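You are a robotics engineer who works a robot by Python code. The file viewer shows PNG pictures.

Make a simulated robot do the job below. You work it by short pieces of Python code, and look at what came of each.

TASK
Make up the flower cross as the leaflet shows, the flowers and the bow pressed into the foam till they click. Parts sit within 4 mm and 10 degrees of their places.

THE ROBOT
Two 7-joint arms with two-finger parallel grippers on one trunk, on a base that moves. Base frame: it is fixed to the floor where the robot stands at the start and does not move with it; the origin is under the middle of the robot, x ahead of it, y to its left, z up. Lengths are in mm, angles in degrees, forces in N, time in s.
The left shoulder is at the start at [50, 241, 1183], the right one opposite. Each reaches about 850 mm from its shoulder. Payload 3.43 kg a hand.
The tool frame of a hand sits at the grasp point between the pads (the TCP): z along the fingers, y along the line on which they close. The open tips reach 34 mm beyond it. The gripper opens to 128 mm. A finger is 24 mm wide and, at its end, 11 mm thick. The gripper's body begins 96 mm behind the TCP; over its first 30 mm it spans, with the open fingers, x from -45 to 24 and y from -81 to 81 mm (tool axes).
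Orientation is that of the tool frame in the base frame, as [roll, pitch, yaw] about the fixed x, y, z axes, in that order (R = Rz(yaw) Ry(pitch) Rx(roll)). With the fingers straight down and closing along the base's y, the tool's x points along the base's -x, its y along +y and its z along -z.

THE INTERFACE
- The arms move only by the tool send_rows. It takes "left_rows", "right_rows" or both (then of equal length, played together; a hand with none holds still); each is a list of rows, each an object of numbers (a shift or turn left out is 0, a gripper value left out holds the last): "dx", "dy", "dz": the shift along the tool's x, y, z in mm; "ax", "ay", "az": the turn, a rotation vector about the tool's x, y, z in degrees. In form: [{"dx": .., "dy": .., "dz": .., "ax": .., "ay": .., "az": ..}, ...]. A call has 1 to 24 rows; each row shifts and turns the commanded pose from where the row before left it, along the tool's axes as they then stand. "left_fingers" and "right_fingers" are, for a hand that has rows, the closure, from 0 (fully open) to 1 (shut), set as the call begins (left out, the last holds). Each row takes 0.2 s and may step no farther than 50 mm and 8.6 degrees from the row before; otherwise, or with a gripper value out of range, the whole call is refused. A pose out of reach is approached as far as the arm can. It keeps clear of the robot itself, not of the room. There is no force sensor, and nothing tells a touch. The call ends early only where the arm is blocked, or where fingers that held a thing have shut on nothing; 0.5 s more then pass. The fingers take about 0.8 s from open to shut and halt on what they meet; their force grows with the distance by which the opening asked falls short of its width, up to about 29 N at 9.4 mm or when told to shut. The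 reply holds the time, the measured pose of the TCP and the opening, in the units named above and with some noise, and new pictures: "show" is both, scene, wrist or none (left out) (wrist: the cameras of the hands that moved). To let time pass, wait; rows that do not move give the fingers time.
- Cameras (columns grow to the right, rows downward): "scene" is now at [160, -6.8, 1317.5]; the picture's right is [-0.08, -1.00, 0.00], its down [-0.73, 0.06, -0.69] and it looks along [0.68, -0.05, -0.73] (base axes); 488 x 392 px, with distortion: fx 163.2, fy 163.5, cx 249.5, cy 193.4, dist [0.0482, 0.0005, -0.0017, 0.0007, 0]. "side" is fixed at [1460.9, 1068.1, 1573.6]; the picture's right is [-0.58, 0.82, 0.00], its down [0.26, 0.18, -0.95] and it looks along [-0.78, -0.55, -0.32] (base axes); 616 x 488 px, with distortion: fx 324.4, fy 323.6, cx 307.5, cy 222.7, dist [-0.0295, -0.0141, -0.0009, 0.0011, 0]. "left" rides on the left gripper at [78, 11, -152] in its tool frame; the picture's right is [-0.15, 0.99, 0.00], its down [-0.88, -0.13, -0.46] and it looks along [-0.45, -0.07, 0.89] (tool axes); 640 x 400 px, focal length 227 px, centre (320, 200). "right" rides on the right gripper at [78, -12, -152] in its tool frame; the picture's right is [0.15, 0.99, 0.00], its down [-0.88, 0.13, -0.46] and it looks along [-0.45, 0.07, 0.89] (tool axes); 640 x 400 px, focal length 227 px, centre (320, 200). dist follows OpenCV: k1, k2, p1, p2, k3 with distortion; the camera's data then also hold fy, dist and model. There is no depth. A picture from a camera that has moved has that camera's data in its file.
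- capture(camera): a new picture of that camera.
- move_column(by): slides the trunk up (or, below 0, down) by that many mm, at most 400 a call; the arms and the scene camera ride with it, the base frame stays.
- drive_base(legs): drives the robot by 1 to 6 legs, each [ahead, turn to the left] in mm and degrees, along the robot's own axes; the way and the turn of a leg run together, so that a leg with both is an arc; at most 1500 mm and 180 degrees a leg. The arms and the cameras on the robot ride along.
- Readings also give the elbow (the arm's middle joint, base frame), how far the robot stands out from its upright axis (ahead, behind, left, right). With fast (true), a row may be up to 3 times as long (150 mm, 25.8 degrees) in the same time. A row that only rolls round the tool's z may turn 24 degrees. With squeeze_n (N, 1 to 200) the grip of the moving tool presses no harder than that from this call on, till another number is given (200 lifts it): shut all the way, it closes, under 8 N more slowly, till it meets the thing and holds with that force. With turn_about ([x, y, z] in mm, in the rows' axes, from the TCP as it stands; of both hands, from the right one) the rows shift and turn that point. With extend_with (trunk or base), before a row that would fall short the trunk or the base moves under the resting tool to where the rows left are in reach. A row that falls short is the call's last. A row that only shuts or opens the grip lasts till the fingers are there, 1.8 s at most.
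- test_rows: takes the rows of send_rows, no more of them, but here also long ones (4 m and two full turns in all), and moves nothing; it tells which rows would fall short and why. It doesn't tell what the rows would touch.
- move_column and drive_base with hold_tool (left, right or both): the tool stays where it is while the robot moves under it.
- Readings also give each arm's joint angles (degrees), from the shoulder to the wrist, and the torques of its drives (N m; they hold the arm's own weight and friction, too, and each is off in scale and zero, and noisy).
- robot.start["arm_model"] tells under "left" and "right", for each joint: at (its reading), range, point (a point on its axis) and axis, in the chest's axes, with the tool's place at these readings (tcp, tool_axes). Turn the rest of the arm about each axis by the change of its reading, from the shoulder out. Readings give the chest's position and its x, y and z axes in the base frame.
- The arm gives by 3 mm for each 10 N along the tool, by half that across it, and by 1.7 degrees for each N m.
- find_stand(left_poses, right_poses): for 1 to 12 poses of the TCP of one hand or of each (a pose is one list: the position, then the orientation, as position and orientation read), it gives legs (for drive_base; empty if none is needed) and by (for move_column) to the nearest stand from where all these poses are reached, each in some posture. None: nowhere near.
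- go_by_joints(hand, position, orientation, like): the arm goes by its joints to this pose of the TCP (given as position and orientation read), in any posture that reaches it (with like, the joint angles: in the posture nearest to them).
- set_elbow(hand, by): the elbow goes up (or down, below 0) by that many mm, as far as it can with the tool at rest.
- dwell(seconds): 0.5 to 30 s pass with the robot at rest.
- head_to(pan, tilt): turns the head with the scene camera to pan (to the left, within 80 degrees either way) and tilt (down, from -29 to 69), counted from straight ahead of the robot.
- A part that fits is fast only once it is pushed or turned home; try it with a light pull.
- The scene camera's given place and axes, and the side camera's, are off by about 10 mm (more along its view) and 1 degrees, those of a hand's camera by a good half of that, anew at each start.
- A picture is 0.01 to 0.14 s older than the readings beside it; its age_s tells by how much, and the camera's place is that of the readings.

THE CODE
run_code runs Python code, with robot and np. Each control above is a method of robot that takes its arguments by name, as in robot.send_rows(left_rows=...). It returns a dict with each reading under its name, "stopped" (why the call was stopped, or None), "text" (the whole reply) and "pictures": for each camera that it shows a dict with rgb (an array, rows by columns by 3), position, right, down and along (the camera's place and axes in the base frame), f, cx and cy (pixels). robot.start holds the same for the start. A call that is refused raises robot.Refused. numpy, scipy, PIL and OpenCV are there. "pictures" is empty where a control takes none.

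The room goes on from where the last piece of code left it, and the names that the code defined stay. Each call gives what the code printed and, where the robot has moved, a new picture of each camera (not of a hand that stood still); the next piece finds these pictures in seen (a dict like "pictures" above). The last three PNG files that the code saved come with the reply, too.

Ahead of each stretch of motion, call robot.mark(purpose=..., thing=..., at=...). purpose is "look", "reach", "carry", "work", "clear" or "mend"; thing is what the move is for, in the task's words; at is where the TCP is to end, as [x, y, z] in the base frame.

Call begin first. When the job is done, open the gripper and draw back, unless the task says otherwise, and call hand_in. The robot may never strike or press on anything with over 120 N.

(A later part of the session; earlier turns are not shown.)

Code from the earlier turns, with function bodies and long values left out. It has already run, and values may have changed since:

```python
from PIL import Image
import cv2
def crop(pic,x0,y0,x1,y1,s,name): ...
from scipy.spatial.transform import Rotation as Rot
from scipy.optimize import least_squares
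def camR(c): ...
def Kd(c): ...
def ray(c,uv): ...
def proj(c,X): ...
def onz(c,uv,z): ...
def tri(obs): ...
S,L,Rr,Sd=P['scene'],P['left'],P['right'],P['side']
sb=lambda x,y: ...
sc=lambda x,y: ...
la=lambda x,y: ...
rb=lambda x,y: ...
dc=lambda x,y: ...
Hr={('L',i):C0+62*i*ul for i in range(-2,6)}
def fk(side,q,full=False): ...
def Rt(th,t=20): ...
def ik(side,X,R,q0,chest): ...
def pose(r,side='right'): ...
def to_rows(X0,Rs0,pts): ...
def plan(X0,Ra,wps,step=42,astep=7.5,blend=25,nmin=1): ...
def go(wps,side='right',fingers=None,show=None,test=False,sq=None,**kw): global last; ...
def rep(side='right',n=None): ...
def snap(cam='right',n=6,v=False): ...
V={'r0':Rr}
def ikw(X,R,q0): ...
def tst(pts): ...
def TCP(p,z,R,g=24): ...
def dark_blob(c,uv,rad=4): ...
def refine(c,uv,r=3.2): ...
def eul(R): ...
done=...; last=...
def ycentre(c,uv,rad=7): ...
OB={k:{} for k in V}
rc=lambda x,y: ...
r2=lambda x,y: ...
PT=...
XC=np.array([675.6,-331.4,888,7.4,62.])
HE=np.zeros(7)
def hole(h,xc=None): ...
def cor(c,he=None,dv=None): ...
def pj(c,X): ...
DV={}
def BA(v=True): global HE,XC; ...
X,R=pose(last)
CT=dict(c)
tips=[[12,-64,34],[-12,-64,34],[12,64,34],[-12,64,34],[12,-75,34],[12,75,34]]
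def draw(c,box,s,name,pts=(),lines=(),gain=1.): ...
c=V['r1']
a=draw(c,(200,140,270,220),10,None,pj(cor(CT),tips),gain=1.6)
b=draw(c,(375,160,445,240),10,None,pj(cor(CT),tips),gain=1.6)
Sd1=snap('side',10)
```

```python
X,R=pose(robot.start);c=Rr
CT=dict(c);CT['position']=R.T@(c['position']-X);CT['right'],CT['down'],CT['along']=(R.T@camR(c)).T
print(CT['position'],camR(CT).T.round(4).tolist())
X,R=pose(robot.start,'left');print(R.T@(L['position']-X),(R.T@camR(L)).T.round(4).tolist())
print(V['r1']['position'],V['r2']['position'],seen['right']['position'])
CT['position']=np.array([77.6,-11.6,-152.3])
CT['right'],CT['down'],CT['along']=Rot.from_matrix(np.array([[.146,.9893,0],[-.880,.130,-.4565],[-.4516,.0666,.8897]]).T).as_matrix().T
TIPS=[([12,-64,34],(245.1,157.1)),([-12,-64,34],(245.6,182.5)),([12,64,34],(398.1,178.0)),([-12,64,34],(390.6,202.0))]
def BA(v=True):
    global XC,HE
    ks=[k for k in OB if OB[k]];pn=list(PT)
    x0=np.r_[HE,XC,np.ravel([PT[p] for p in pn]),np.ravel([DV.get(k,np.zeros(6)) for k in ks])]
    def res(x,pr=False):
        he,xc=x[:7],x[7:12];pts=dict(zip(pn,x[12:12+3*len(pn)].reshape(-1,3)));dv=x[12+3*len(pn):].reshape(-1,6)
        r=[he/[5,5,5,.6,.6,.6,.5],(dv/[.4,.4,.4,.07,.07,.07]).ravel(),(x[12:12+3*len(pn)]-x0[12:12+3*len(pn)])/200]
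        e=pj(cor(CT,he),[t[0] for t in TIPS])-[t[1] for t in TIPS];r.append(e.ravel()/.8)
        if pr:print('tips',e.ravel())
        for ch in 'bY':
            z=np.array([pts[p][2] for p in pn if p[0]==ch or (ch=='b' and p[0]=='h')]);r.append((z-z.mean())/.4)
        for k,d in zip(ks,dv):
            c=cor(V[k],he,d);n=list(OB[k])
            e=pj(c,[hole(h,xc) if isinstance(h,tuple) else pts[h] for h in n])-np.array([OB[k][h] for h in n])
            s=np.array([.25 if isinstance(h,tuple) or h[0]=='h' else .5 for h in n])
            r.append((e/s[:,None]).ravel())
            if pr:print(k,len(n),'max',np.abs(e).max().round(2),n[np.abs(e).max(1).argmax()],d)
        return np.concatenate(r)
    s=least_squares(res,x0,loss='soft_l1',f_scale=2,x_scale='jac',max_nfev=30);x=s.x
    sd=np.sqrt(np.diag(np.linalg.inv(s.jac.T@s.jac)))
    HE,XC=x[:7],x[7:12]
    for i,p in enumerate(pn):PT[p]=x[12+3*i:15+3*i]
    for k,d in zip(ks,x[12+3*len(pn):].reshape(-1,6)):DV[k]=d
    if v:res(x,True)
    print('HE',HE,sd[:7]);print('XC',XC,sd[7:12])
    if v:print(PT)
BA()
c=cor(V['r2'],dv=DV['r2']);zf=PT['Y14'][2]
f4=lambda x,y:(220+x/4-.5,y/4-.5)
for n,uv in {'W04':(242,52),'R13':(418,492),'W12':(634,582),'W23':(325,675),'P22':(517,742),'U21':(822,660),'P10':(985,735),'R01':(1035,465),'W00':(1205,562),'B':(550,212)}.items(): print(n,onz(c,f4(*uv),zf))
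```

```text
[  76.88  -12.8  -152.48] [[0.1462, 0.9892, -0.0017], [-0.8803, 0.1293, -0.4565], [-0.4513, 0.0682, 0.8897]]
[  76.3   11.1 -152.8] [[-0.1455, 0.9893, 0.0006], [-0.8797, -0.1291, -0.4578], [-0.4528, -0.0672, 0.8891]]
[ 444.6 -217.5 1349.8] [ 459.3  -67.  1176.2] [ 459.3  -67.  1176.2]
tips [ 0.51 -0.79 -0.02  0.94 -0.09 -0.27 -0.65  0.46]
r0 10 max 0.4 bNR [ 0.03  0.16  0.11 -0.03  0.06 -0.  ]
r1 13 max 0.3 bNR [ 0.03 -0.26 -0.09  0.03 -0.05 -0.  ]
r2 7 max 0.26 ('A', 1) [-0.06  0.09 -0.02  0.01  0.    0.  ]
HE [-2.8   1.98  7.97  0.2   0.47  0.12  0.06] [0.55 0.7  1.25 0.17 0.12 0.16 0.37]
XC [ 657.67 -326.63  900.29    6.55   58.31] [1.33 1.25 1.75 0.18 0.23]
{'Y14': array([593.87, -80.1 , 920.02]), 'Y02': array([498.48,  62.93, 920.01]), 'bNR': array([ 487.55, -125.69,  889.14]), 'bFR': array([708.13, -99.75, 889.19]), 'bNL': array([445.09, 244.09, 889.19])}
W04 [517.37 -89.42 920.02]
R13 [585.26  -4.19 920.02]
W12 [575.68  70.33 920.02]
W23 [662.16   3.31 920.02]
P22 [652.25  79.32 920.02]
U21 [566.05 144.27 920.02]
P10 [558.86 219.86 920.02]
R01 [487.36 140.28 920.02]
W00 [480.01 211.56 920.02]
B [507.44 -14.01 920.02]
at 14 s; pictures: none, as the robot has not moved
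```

```python
CT['position']=np.array([76.4,-12.2,-152.1]);CTS=[]
def cpose(c):
    R=camR(c)@camR(CT).T;R=Rot.from_matrix(R).as_matrix();return c['position']-R@CT['position'],R
cur=V['r2']
def go(wps,fingers=None,test=False,sq=None,n=3,pre=0,**kw):
    global last,cur
    X0,Ra=cpose(cur)
    rows=[dict(dx=0)]*pre+to_rows(X0,Ra,plan(X0,Ra,wps,**kw))
    a={'right_rows':rows}
    if test: return robot.test_rows(**a)['text']
    if fingers is not None:a['right_fingers']=fingers
    if sq:a['squeeze_n']=sq
    last=robot.send_rows(**a);after(len(rows),n)
    X,R=cpose(cur);print('   err',X-wps[-1][0],np.degrees(Rot.from_matrix(R@wps[-1][1].T).as_rotvec()))
    return last
def after(nr=None,n=3):
    global cur
    cur=snap(n=n);rep('right',nr)
    X,R=pose(last);CTS.append(R.T@(cur['position']-X))
def opn(w): return float(1-w/128)
GZ=22
def TCP(p,z,R,g=GZ): return np.r_[p[:2],z]-g*R[:,2]
BA(False);ZB=PT['bNR'][2];print(PT)
p=np.array([585.3,-4.]);R=Rt(22)
robot.mark(purpose='reach',thing='red flower',at=TCP(p,ZB+24,R).round().tolist())
go([(TCP(p,ZB+64,R),R)],fingers=opn(64))
V['r3']=cur
def circ(p,z,r): a=np.linspace(0,2*np.pi,50);return np.c_[p[0]+r*np.cos(a),p[1]+r*np.sin(a),np.full(50,z)]
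c=cor(cur)
draw(cur,(220,40,420,220),6,'a.png',[pj(c,[*p,ZB]),pj(c,[*p,ZB+32])],[pj(c,circ(p,ZB+32,24))],gain=1.4)
```

```text
HE [-2.    1.11  7.26  0.2   0.46  0.11  0.15] [0.54 0.7  1.24 0.17 0.12 0.16 0.37]
XC [ 656.37 -326.23  900.42    6.57   58.28] [1.32 1.25 1.74 0.18 0.23]
{'Y14': array([592.51, -79.94, 920.26]), 'Y02': array([497.27,  62.8 , 920.25]), 'bNR': array([ 486.33, -125.48,  889.34]), 'bFR': array([706.7 , -99.53, 889.39]), 'bNL': array([443.86, 243.81, 889.39])}
t 15.1 rows 4 stopped None pos [576.9, -7.0, 973.5] [179.8, 20.2, -158.0] w 64.3 q [91.8, 40.6, -89.0, 116.8, 72.5, -86.4, 76.7] tau [11.43, -0.6, 6.34, -0.12, -0.33, -0.11, -0.07] chest [89.2, -52.9, 1180.9]
   err [-1.44 -0.14  0.65] [ 0.15 -0.11 -0.14]
at 15 s; pictures: scene, right, side, a.png
```

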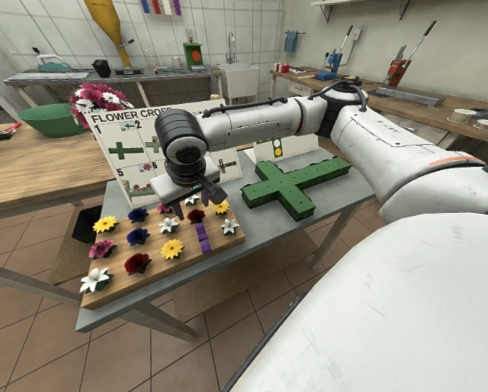

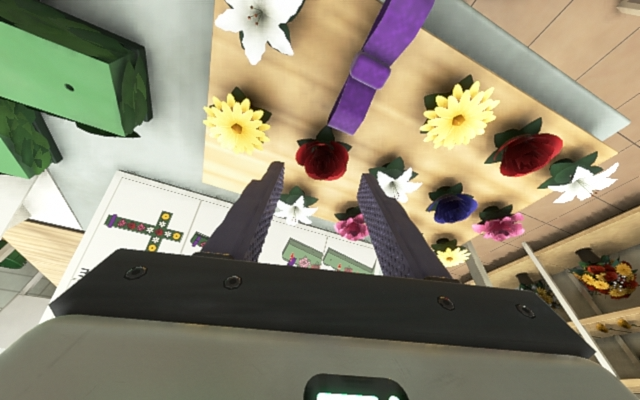

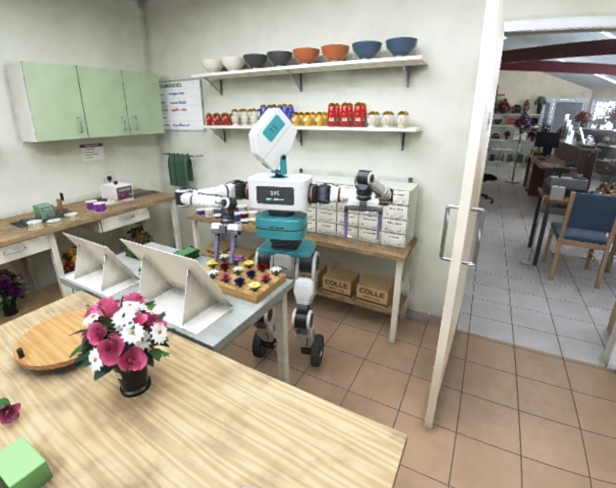

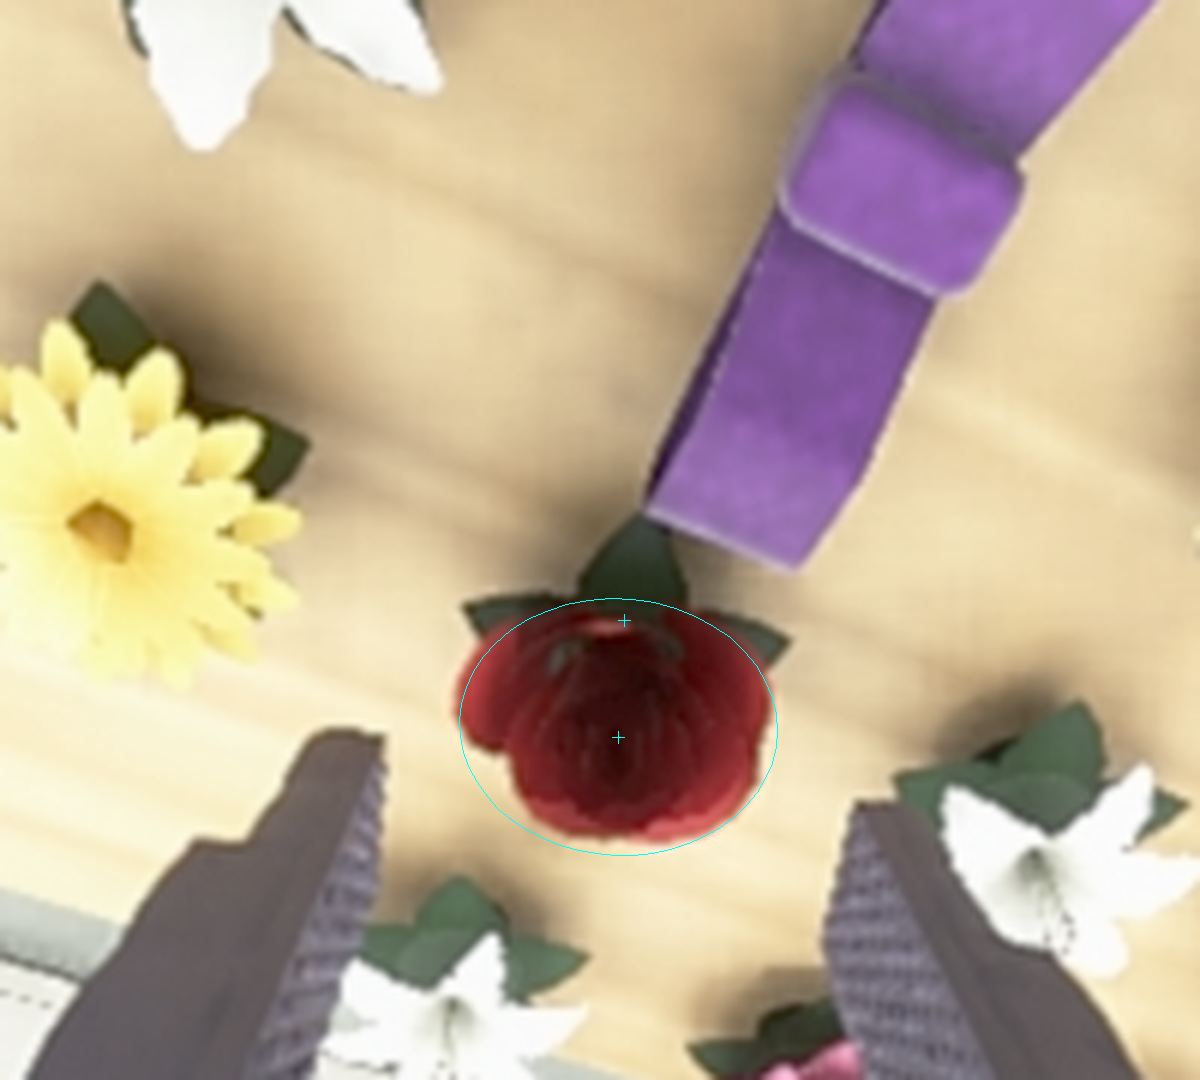

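```python
def addview(k,c0,holes=True,skip=()):
    V[k]=c0;c=cor(c0);OB[k]={}
    for h in Hr:
        if h in skip or h in FILLED:continue
        X=hole(h);d=(X-c['position'])@c['along']
        if d<40:continue
        uv=pj(c,X);e=pj(c,circ(X,X[2],2.6));r=np.linalg.norm(e-uv,axis=1).max()+1.8
        if not(r+3<uv[0]<636-r and r+3<uv[1]<300):continue
        b=refine(c0,uv,r+1)
        if b is not None:b=refine(c0,b,r)
        if b is not None and np.linalg.norm(b-uv)<5:OB[k][h]=b
    return {h:(b-pj(c,hole(h))).round(1).tolist() for h,b in OB[k].items()}
FILLED=set()
print(addview('r3',cur))
c=cor(cur)
for n in ('Y14','Y02'):
    b=ycentre(cur,pj(c,PT[n]),9);print(n,b,pj(c,PT[n]))
    if b is not None:OB['r3'][n]=b
print([pj(c,PT[n]) for n in ('bFR','bNL')])
BA()
c3=cor(V['r3'],dv=DV['r3']);c2=cor(V['r2'],dv=DV['r2']);c1=cor(V['r1'],dv=DV['r1'])
f6=lambda x,y:(220+x/6-.5,40+y/6-.5)
for n,a,b,d in [('R13 l',(461,606),(338,433),(371,463)),('R13 f',(645,510),(431,379),(450,420)),('R13 r',(794,638),(506,453),None),('W12 l',(891,776),(557,531),None),('W12 f',(1084,700),(655,484),None),('W12 r',(1190,803),(712,545),None),('W23 f',(463,875),(334,591),(347,592)),('W23 r',(589,956),(402,641),(399,638)),('Y14 f',(101,279),(168,256),(257,335)),('Y14 r',(312,443),(266,339),None)]:
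    print(n,tri([(c3,f6(*a)),(c2,f4(*b))]+([(c1,rc(*d))] if d else [])))
print('bow corners',tri([(c3,f6(644,512)),(c2,f4(432,374))]),tri([(c3,f6(797,571)),(c2,f4(506,404))]))
print('rose centre',tri([(c3,f6(612,760)),(c2,f4(415,495)),(c1,rc(443,503))]))
draw(cur,(400,60,640,280),5,'a.png',gain=1.4)
```

```text
{('L', -2): [-3.4, -1.4]}
Y14 [236.87 127.77] [238.04 128.22]
Y02 [457.57 119.48] [456.69 119.77]
[array([204.18, 181.2 ]), array([616.52, 150.96])]
tips [ 0.49 -0.87 -0.06  0.88 -0.09 -0.3  -0.65  0.46]
r0 10 max 0.38 bNR [ 0.11  0.13  0.14 -0.05  0.05 -0.  ]
r1 13 max 0.3 bNR [-0.03 -0.19 -0.17  0.04 -0.03  0.02]
r2 7 max 0.28 ('A', 1) [-0.31 -0.14  0.33  0.04 -0.06 -0.01]
r3 3 max 0.15 Y14 [ 0.22  0.2  -0.29 -0.02  0.05 -0.01]
HE [-2.08  1.41  7.53  0.28  0.49  0.11 -0.02] [0.52 0.64 1.2  0.15 0.11 0.16 0.35]
XC [ 654.84 -325.93  902.17    6.56   58.05] [1.15 1.15 1.46 0.18 0.2 ]
{'Y14': array([591.06, -80.38, 922.46]), 'Y02': array([496.48,  61.51, 922.52]), 'bNR': array([ 485.38, -125.8 ,  891.13]), 'bFR': array([ 704.82, -100.16,  891.18]), 'bNL': array([442.97, 242.63, 891.18])}
R13 l (array([585.5, -31.4, 909.4]), [0.8, 0.8, 1.5])
R13 f (array([558.7, -15.6, 907.1]), [0.5, 0.7, 1.1])
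R13 r (array([565.6,  15.4, 905.1]), [0.3, 0.3])
W12 l (array([576.6,  42.7, 909.3]), [0.3, 0.3])
W12 f (array([548. ,  57.2, 911.3]), [0.1, 0.1])
W12 r (array([554.1,  86.4, 911.3]), [0.3, 0.3])
W23 f (array([635. ,  -7.4, 909.1]), [0.2, 0.6, 0.6])
W23 r (array([643.3,  23.5, 906.1]), [0.4, 0.8, 0.5])
Y14 f (array([566.7, -91.5, 908.3]), [0.2, 0.2, 0.2])
Y14 r (array([570.3, -60.8, 913. ]), [0.4, 0.4])
bow corners (array([552.7, -18.9, 919.3]), [0.0, 0.0]) (array([547.6,   1.9, 923.1]), [0.1, 0.1])
rose centre (array([580. ,  -8. , 932.3]), [2.0, 0.8, 1.7])
at 15 s; pictures: a.png
```

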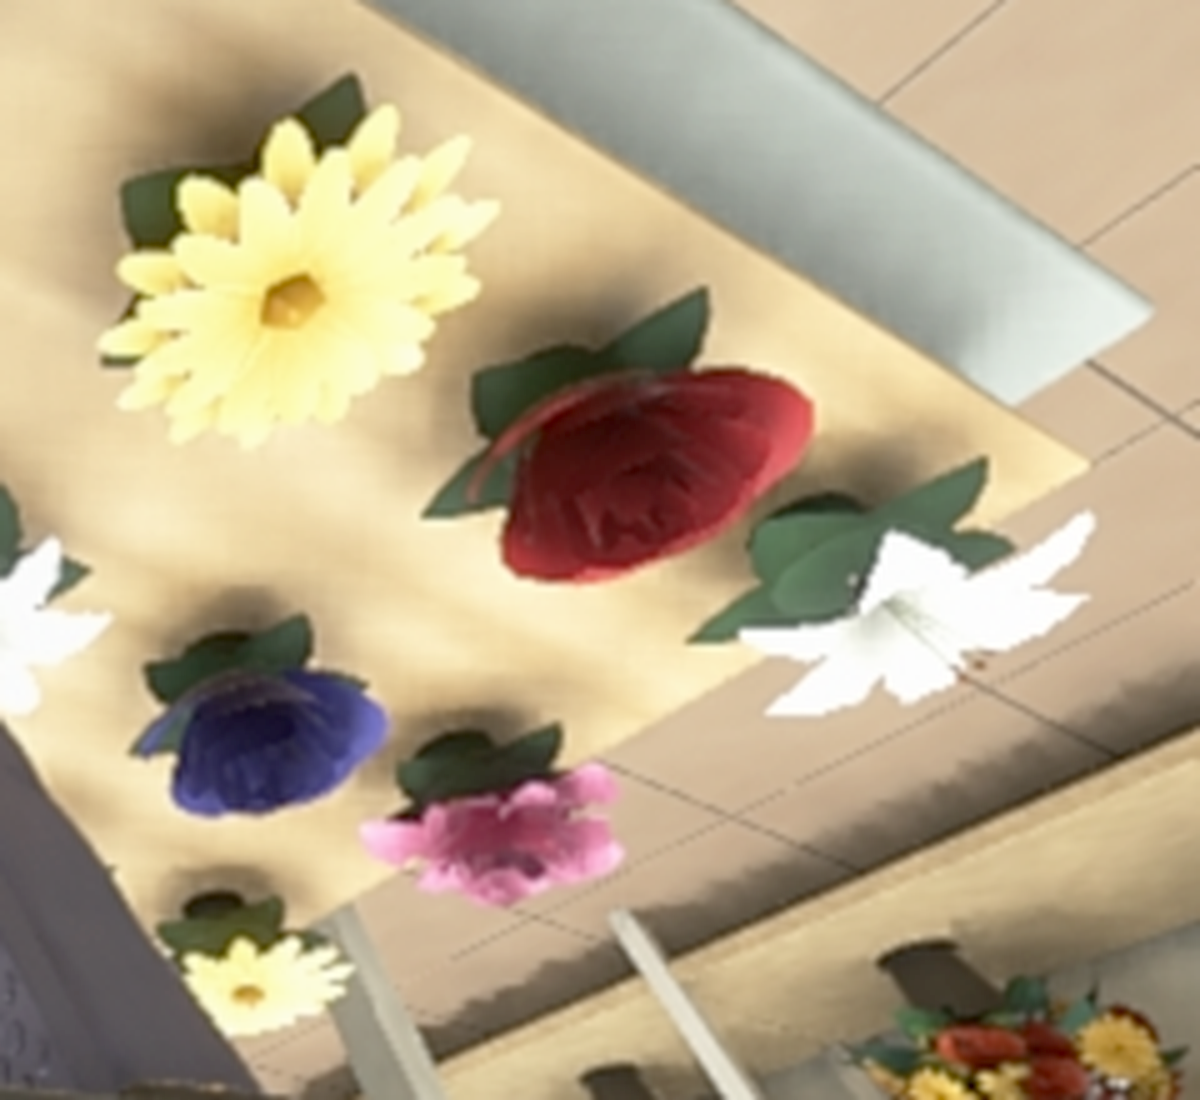

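```python
ZB=PT['bNR'][2];p=np.array([582.6,-4.7]);R=Rt(22)
go([(TCP(p,ZB+24,R),R)],step=20)
V['r4']=cur
def grip(f,sq=None,n=3):
    global last
    a=dict(right_rows=[dict(dx=0)],right_fingers=f)
    if sq:a['squeeze_n']=sq
    last=robot.send_rows(**a);after(1,n)
X,Ra=cpose(cur)
if np.linalg.norm(X-TCP(p,ZB+24,R))<2:
    grip(1.0)
    print(cpose(cur)[0]-X)
Image.fromarray(np.hstack([draw(c,(260,110,390,240),6,None,gain=1.4) for c in (V['r4'],cur)])).save('a.png')
```

```text
t 16.0 rows 2 stopped None pos [577.3, -7.0, 936.2] [179.9, 20.0, -158.1] w 64.3 q [87.5, 40.5, -91.5, 116.6, 67.3, -83.6, 77.7] tau [11.55, -0.39, 6.52, 0.42, -0.44, 0.05, -0.09] chest [89.2, -52.8, 1180.9]
   err [2.2  1.06 0.22] [-0.05  0.01 -0.13]
at 16 s; pictures: scene, right, side, a.png
```

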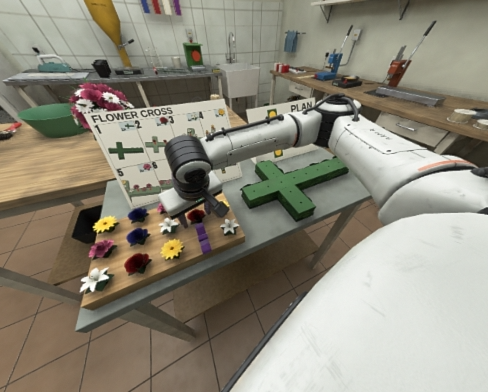

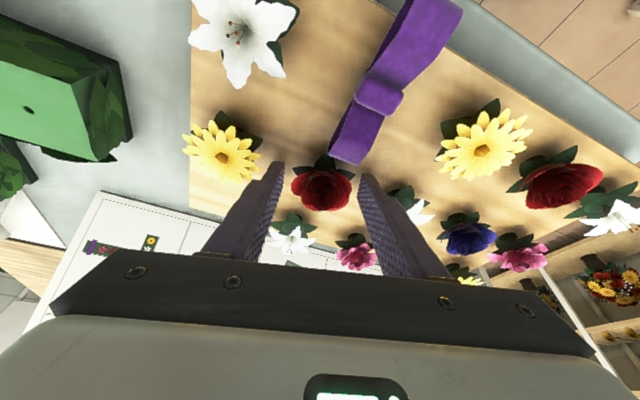

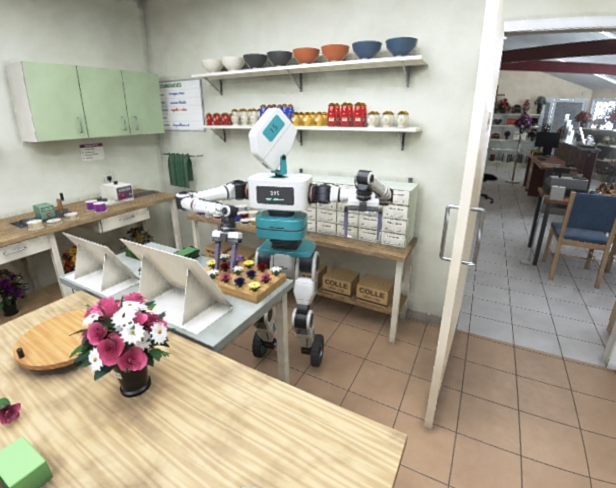

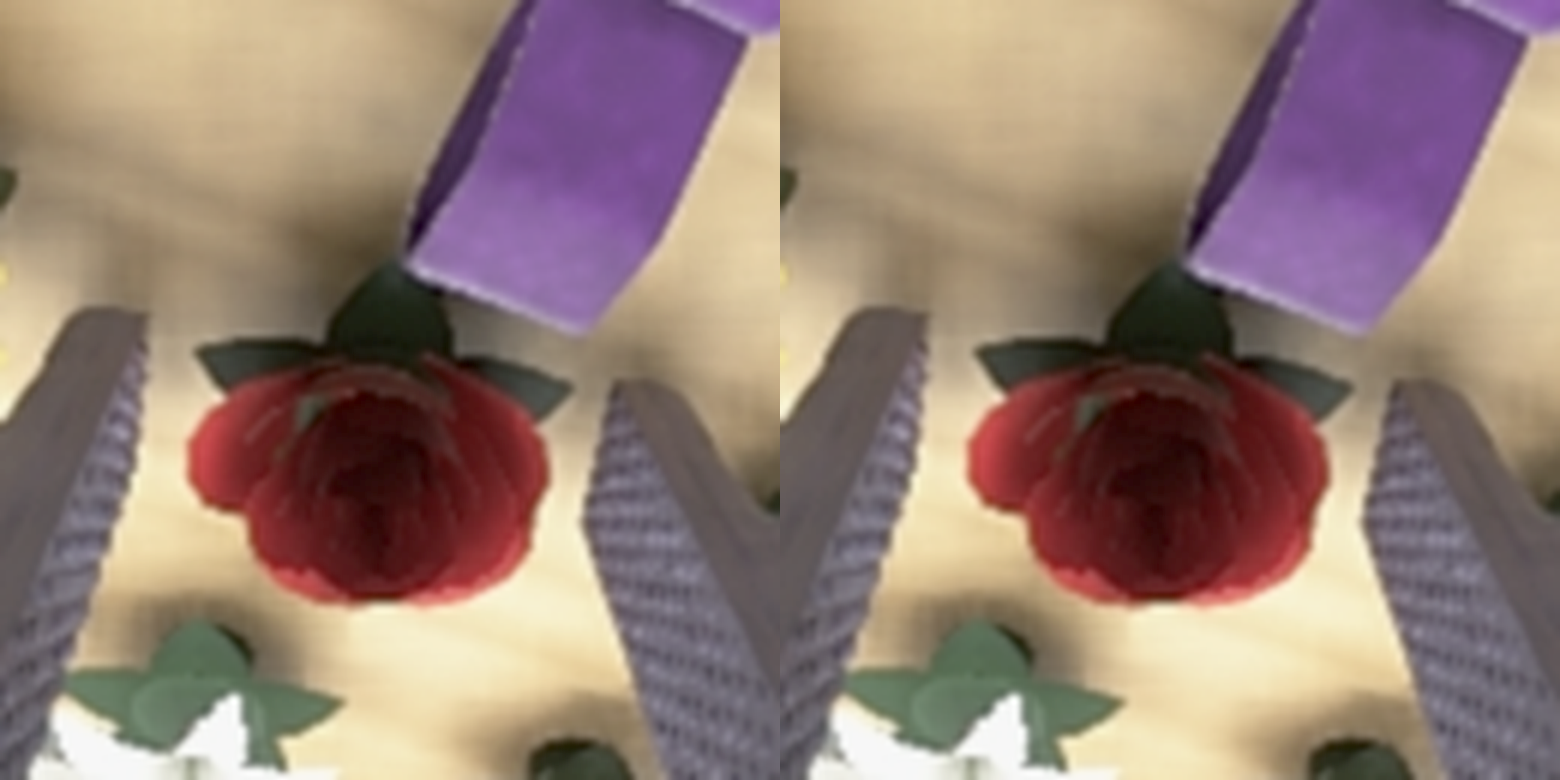

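```python
for k in ('r2','r3','r4'):print(k,cpose(V[k])[0])
X,Ra=cpose(cur)
grip(1.0)
print(cpose(cur)[0]-X)
Image.fromarray(np.hstack([draw(c,(260,110,390,240),6,None,gain=1.4) for c in (V['r4'],cur)])).save('a.png')
```

```text
r2 [ 569.47   -9.37 1059.32]
r3 [576.88  -6.96 974.66]
r4 [577.82  -6.46 936.02]
t 17.1 rows 1 stopped None pos [577.2, -7.0, 936.0] [179.9, 20.0, -158.1] w 46.8 q [87.5, 40.5, -91.5, 116.7, 67.3, -83.6, 77.7] tau [11.75, -0.12, 6.58, 0.76, -0.39, -0.02, -0.05] chest [89.3, -52.8, 1180.9]
[-0.1  -0.08 -0.19]
at 17 s; pictures: scene, right, side, a.png
```

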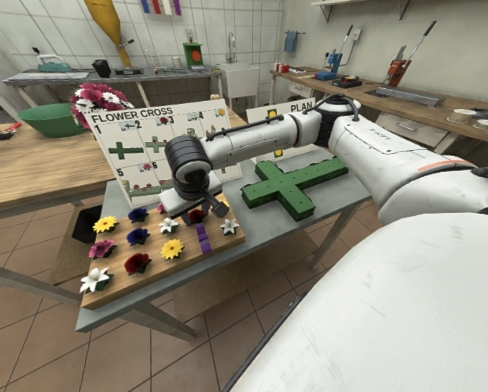

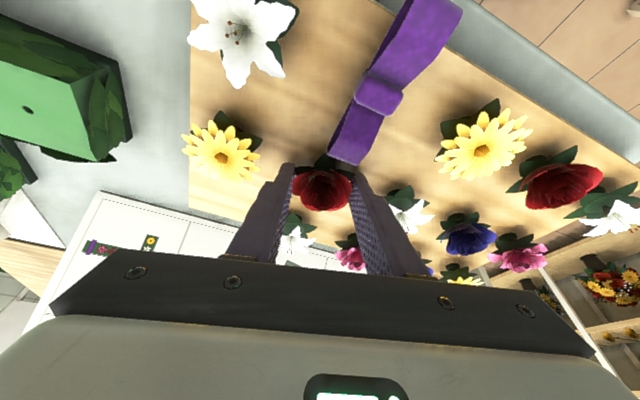

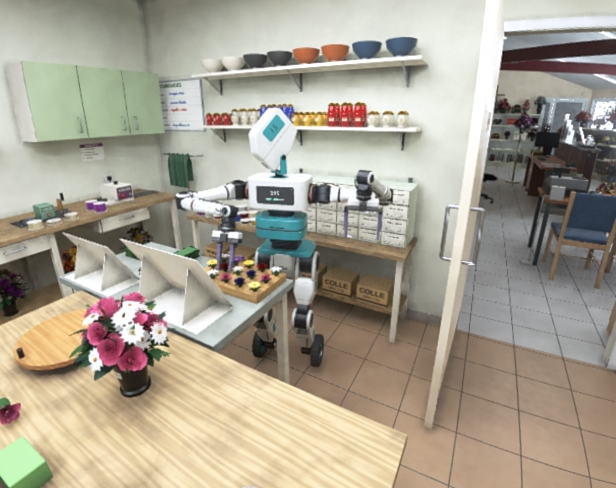

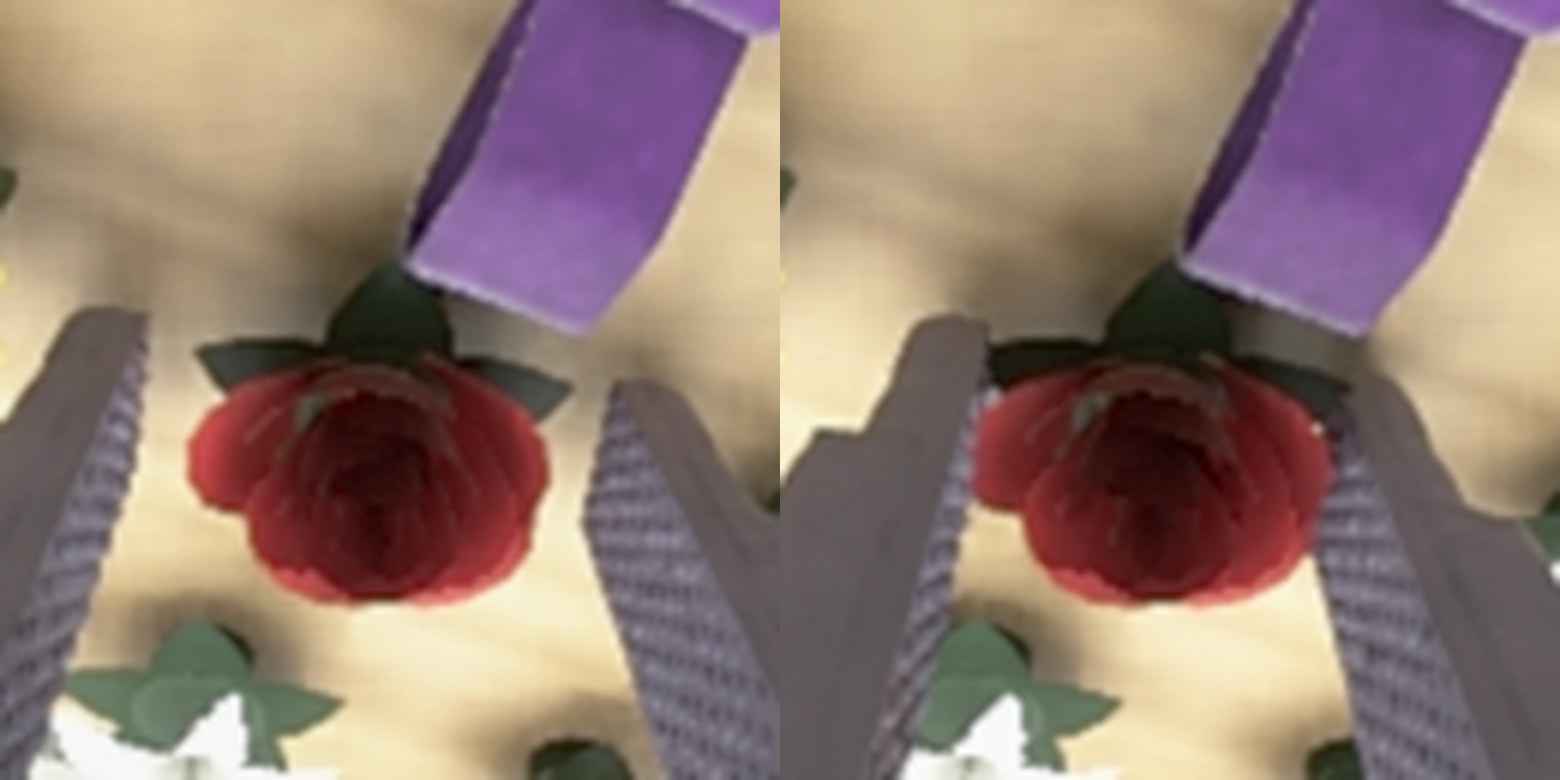

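```python
G0=cur;Xg,Rg=cpose(cur)
robot.mark(purpose='carry',thing='red flower to the middle of the cross',at=TCP(hole(('L',0)),XC[2]+24,Rt(0)).round().tolist())
go([(Xg+[0,0,80],Rg)],step=25,n=6)
V['r5']=cur
c=cor(cur)
draw(cur,(260,80,390,240),7,'a.png',[pj(c,[*p,ZB])]+[pj(cor(G0),[*p,ZB-d]) for d in (0,10,20,30)],gain=1.5)
S4=snap('scene');draw(S4,(150,130,250,240),10,'b.png',gain=1.4)
Sd1=snap('side',6);draw(Sd1,(200,225,295,305),12,'c.png',gain=1.3)
```

```text
t 18.8 rows 6 stopped None pos [577.8, -9.5, 1016.1] [-179.9, 20.1, -158.0] w 46.8 q [95.7, 40.5, -85.7, 116.0, 78.0, -90.3, 75.1] tau [11.51, -0.19, 6.65, 0.13, -0.47, -0.01, -0.02] chest [88.6, -52.1, 1179.8]
   err [ 0.47 -4.01 -1.23] [-0.03  0.05  0.03]
at 19 s; pictures: scene, right, side, a.png, b.png, c.png
```

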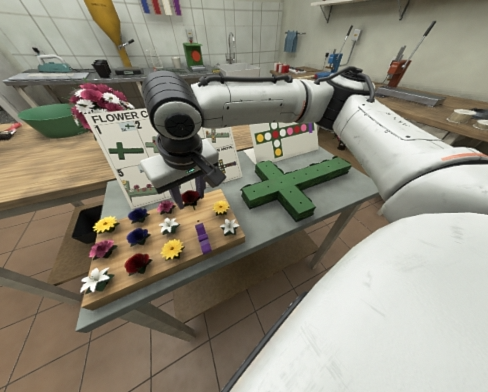

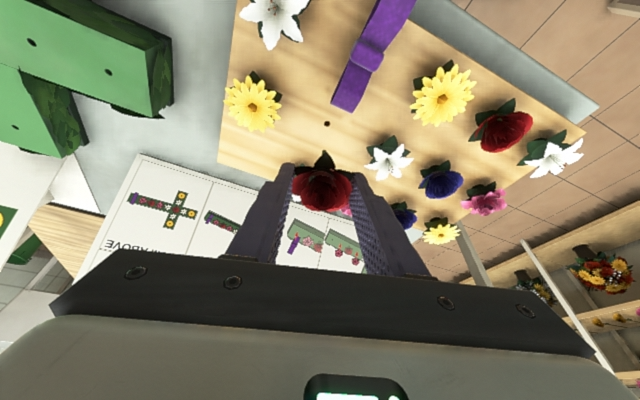

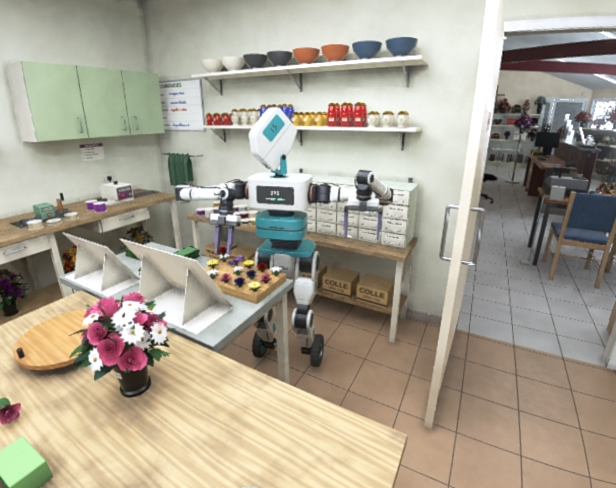

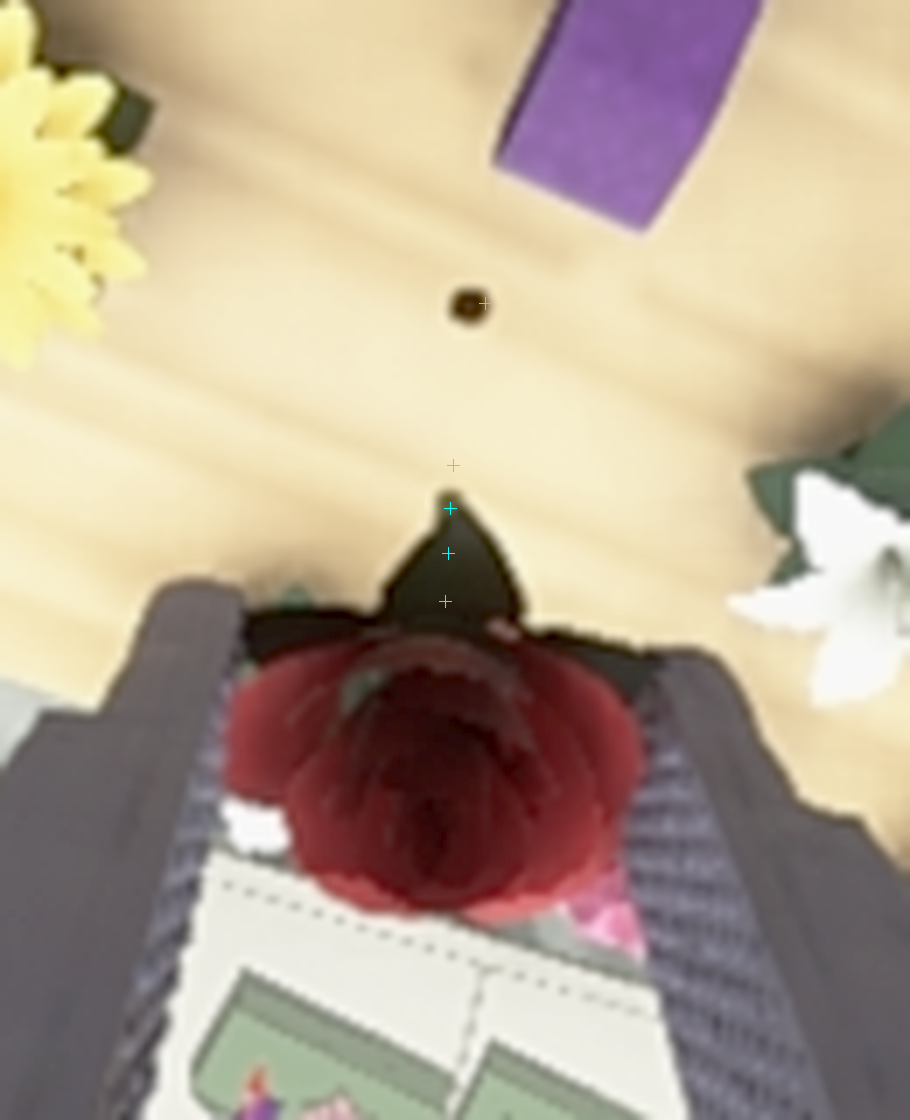

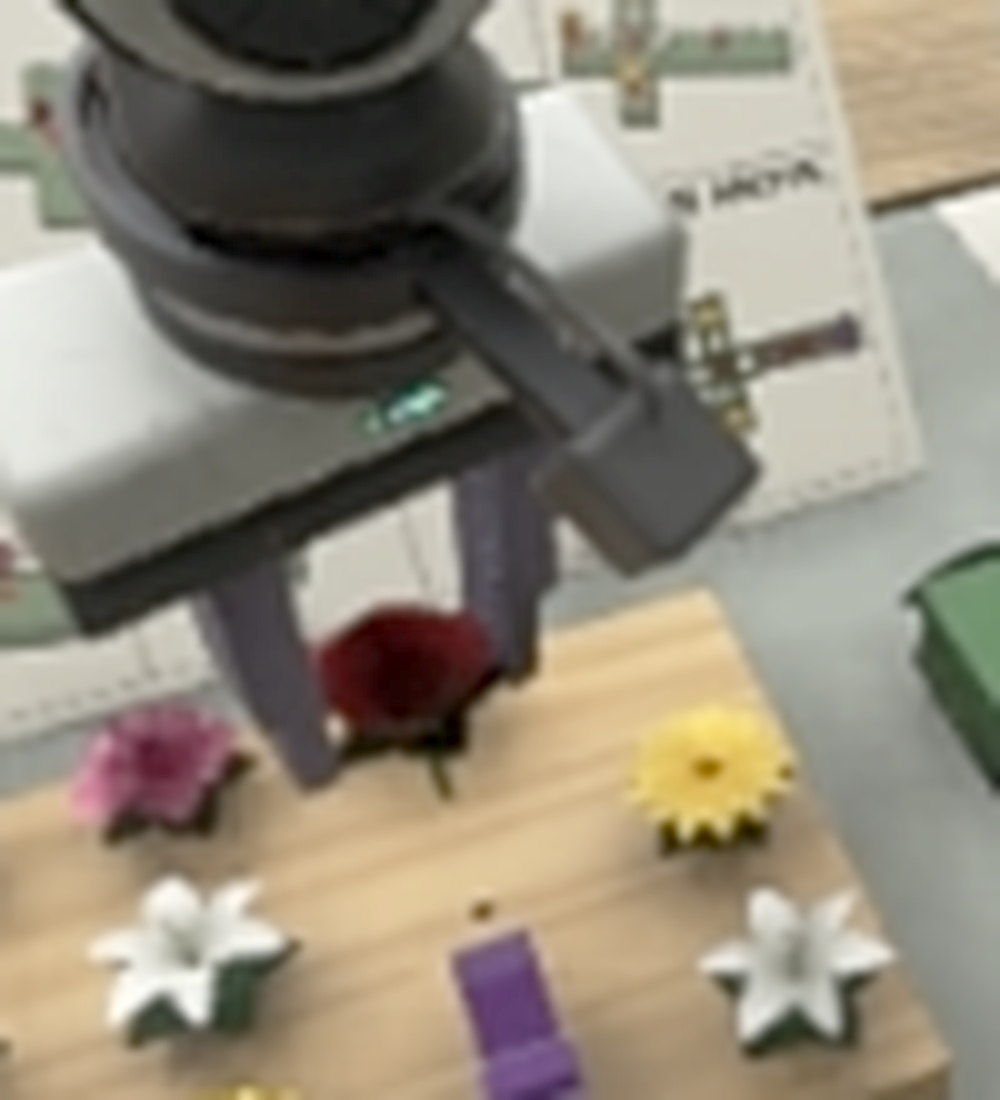

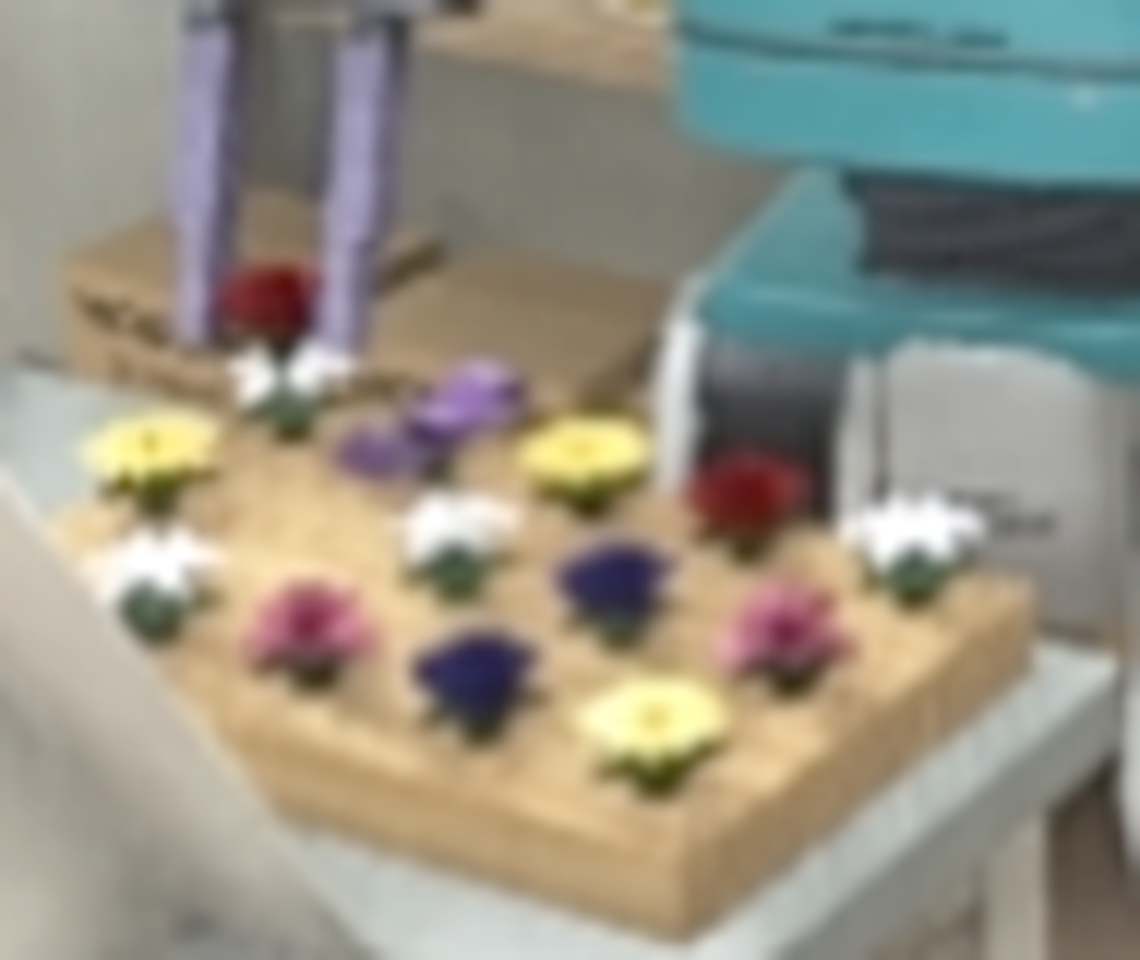

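```python
def refine(c,uv,r=3.2,kind='g'):
    u,v=uv;x0,y0=max(int(u)-20,0),max(int(v)-20,0)
    rgb=c['rgb'][y0:int(v)+21,x0:int(u)+21].astype(float);g=rgb[:,:,1];yy,xx=np.mgrid[:g.shape[0],:g.shape[1]];xx=xx+x0;yy=yy+y0
    for it in range(4):
        d=np.hypot(xx-u,yy-v);ring=(d>r)&(d<r+1.6);m=d<=r
        if ring.sum()<5:return None
        bg=np.median(g[ring]);col=rgb[ring]
        w=np.clip(bg*0.88-g[m],0,bg*.5)
        if w.sum()<20:return None
        u,v=(w*xx[m]).sum()/w.sum(),(w*yy[m]).sum()/w.sum()
    if kind=='g' and (col[:,1]-col[:,0]).min()<12:return None
    if kind=='w' and (col[:,0]-col[:,2]).min()<15:return None
    if g[ring].std()>0.08*bg:return None
    return np.array([u,v])
def ycentre(c,uv,rad=9):
    x,y=int(round(uv[0])),int(round(uv[1]))
    if not(rad+3<x<636-rad and rad+3<y<300):return None
    w=c['rgb'][y-rad:y+rad+1,x-rad:x+rad+1].astype(float);g=w[:,:,1]
    if np.median(w[:,:,0]-w[:,:,2])<50 or np.median(g)<150:return None
    m=(g<np.median(g)*0.86)&(w[:,:,0]>w[:,:,1]+15)
    n,lab,st,ce=cv2.connectedComponentsWithStats(m.astype(np.uint8))
    ok=[i for i in range(1,n) if st[i,4]>=5 and st[i,0]>0 and st[i,1]>0 and st[i,0]+st[i,2]<2*rad+1 and st[i,1]+st[i,3]<2*rad+1]
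    if not ok:return None
    i=max(ok,key=lambda i:st[i,4]);return ce[i]+[x-rad,y-rad]
GONE=set()
def addview(k,c0,skip=(),tol=7):
    V[k]=c0;c=cor(c0);OB[k]={};out={}
    for h in list(Hr)+[p for p in PT if p[0] in 'hY']:
        if h in skip or h in FILLED or h in GONE:continue
        X=hole(h) if isinstance(h,tuple) else PT[h];d=(X-c['position'])@c['along']
        if d<40:continue
        uv=pj(c,X);e=pj(c,circ(X,X[2],2.8));r=np.linalg.norm(e-uv,axis=1).max()+1.6
        if not(r+2<uv[0]<637-r and r+2<uv[1]<300):continue
        if h[0]=='Y': b=ycentre(c0,uv,int(r*2.2+2))
        else:
            b=None
            for dr in (0,2,4):
                b=refine(c0,uv,r+dr,'g' if isinstance(h,tuple) else 'w')
                if b is not None:break
        if b is not None and np.linalg.norm(b-uv)<tol:OB[k][h]=b;out[h]=(b-uv).round(1).tolist()
    return out
PT['hR13']=np.array([*p,ZB]);PT['Y20']=PT['Y14']+76*np.array([.9934,.1142,0])+304*np.array([-.1142,.9934,0])
for k in ('r3','r4','r5'):print(k,addview(k,V[k],skip=() if k=='r5' else ('hR13',)))
ims=[]
for k in ('r2','r3','r4','r5'):
    row=[]
    for n in ('bFR','bNL'):
        u=pj(cor(V[k]),PT[n]);x,y=int(u[0]),int(u[1]);print(k,n,x-12,y-12)
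        row.append(draw(V[k],(x-12,y-12,x+13,y+13),12,None,[u]))
    ims.append(np.vstack(row))
Image.fromarray(np.hstack(ims)).save('a.png')
```

```text
r3 {('L', -2): [-1.3, -0.6], 'Y14': [-0.2, 0.2], 'Y02': [0.5, 0.2], 'Y20': [-1.6, 1.0]}
r4 {('L', -2): [2.2, 2.2], 'Y14': [2.6, 2.5], 'Y02': [-0.1, 2.3]}
r5 {('L', -2): [-1.4, -0.1], ('L', -1): [-1.3, -0.0], ('A', 2): [-1.3, -0.3], 'Y14': [-1.7, 0.1], 'Y02': [-3.2, 0.3], 'hR13': [-2.2, 0.5], 'Y20': [-3.1, 0.1]}
r2 bFR 214 134
r2 bNL 540 105
r3 bFR 191 169
r3 bNL 606 138
r4 bFR 177 192
r4 bNL 647 165
r5 bFR 206 149
r5 bNL 577 119
at 19 s; pictures: a.png
```

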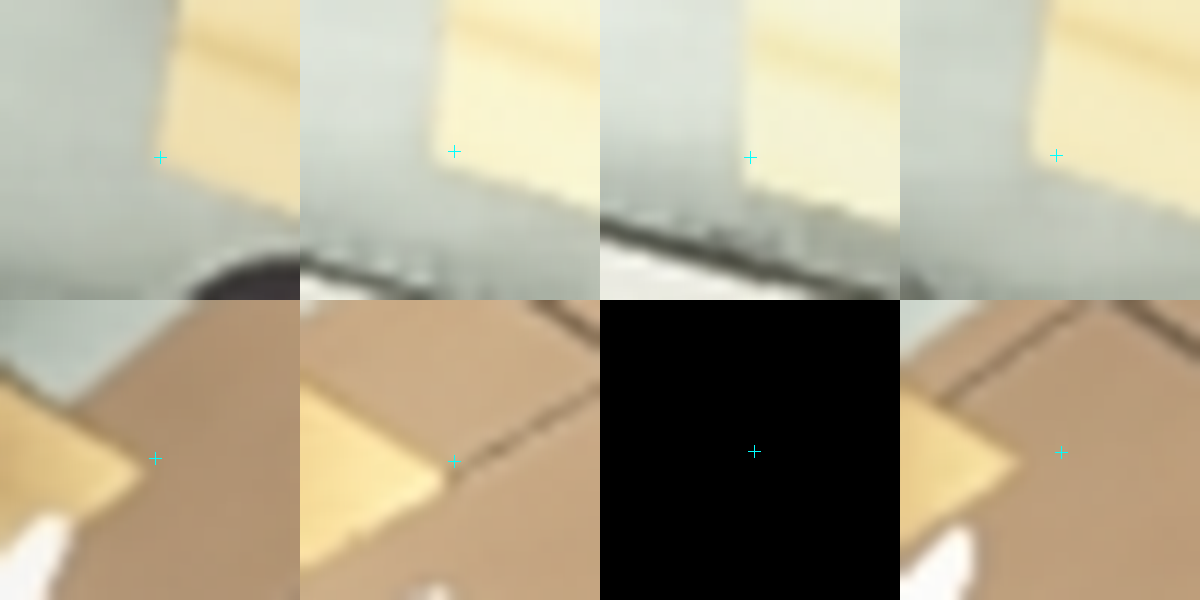

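```python
def px(x0,y0,x,y,s=12):return np.array([x0+x/s-.5,y0+y/s-.5])
OB['r2']['bFR']=px(214,134,153,161);OB['r2']['bNL']=px(540,105,143,174)
OB['r3']['bFR']=px(191,169,131,161);OB['r3']['bNL']=px(606,138,149,183)
OB['r4']['bFR']=px(177,192,143,184)
OB['r5']['bFR']=px(206,149,128,157);OB['r5']['bNL']=px(577,119,121,163)
SIG=np.array([1.1,1.1,1.1,.1,.1,.1])
def BA(v=True,keys=None):
    global XC,HE
    ks=[k for k in (keys or OB) if OB[k]];pn=list(PT)
    x0=np.r_[HE,XC,np.ravel([PT[p] for p in pn]),np.ravel([DV.get(k,np.zeros(6)) for k in ks])]
    ng=12+3*len(pn)
    def glob(x,pr=False):
        he=x[:7];pts=dict(zip(pn,x[12:ng].reshape(-1,3)))
        r=[he/[5,5,5,.6,.6,.6,.3],(x[12:ng]-x0[12:ng])/200]
        e=pj(cor(CT,he),[t[0] for t in TIPS])-[t[1] for t in TIPS];r.append(e.ravel()/.8)
        if pr:print('tips',e.ravel())
        for ch in ('bh','Y'):
            z=np.array([pts[p][2] for p in pn if p[0] in ch]);r.append((z-z.mean())/.3)
        return np.concatenate(r)
    def views(x,pr=False):
        he,xc=x[:7],x[7:12];pts=dict(zip(pn,x[12:ng].reshape(-1,3)));pts.update({h:hole(h,xc) for h in Hr});r=[]
        for k,d in zip(ks,x[ng:].reshape(-1,6)):
            c=cor(V[k],he,d);n=list(OB[k])
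            e=pj(c,[pts[h] for h in n])-np.array([OB[k][h] for h in n])
            s=np.array([.15 if isinstance(h,tuple) or h[0]=='h' else .4 for h in n])
            r.append(np.r_[d/SIG,(e/s[:,None]).ravel()])
            if pr:print(k,len(n),'max',np.abs(e).max().round(2),n[np.abs(e).max(1).argmax()],d,'tcp',cpose(V[k])[0]+d[:3])
        return r
    res=lambda x:np.concatenate([glob(x)]+views(x))
    def jac(x):
        r0=res(x);J=np.zeros((len(r0),len(x)));o=np.cumsum([len(glob(x))]+[len(a) for a in views(x)])
        for i in range(ng):
            y=x.copy();y[i]+=1e-4;J[:,i]=(res(y)-r0)/1e-4
        for j in range(6):
            y=x.copy();y[ng+j::6]+=1e-4;d=(res(y)-r0)/1e-4
            for i in range(len(ks)):J[o[i]:o[i+1],ng+6*i+j]=d[o[i]:o[i+1]]
        return J
    s=least_squares(res,x0,jac,loss='soft_l1',f_scale=2,x_scale='jac',max_nfev=25);x=s.x
    sd=np.sqrt(np.diag(np.linalg.inv(s.jac.T@s.jac)))
    HE,XC=x[:7],x[7:12]
    for i,p in enumerate(pn):PT[p]=x[12+3*i:15+3*i]
    for k,d in zip(ks,x[ng:].reshape(-1,6)):DV[k]=d
    if v:glob(x,True);views(x,True)
    print('HE',HE,sd[:7]);print('XC',XC,sd[7:12])
    if v:print(PT)
BA()
```

```text
tips [ 0.49 -0.75 -0.02  1.01 -0.09 -0.45 -0.6   0.33]
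r0 10 max 0.43 bNR [ 0.5   0.35  0.42 -0.03  0.05  0.05] tcp [ 344.67 -274.57 1197.49]
r1 13 max 0.41 bNL [ 0.26 -0.47 -0.36  0.01 -0.03  0.05] tcp [ 511.36 -178.06 1197.43]
r2 8 max 0.26 bNL [-0.23  0.07  0.6   0.02 -0.1  -0.01] tcp [ 569.24   -9.3  1059.92]
r3 6 max 0.27 Y02 [ 0.76  0.07 -0.74  0.01  0.05 -0.06] tcp [577.64  -6.89 973.92]
r4 4 max 0.35 Y14 [-0.4  -1.57 -0.57  0.03  0.04 -0.01] tcp [577.42  -8.03 935.44]
r5 9 max 0.29 Y02 [-0.91  1.52  0.65 -0.02  0.   -0.01] tcp [ 577.29   -9.03 1015.26]
HE [-2.18  1.56  7.32  0.32  0.5   0.22  0.08] [0.53 0.58 1.11 0.12 0.12 0.15 0.24]
XC [ 654.73 -326.07  901.79    6.45   58.02] [1.33 1.11 1.47 0.18 0.2 ]
{'Y14': array([591.91, -80.19, 921.55]), 'Y02': array([497.14,  62.28, 921.54]), 'bNR': array([ 485.44, -126.07,  892.73]), 'bFR': array([ 704.6 , -101.11,  892.84]), 'bNL': array([444.73, 242.15, 892.74]), 'hR13': array([583.02,  -5.08, 892.77]), 'Y20': array([635.5 , 231.15, 921.55])}
at 19 s; pictures: none, as the robot has not moved
```

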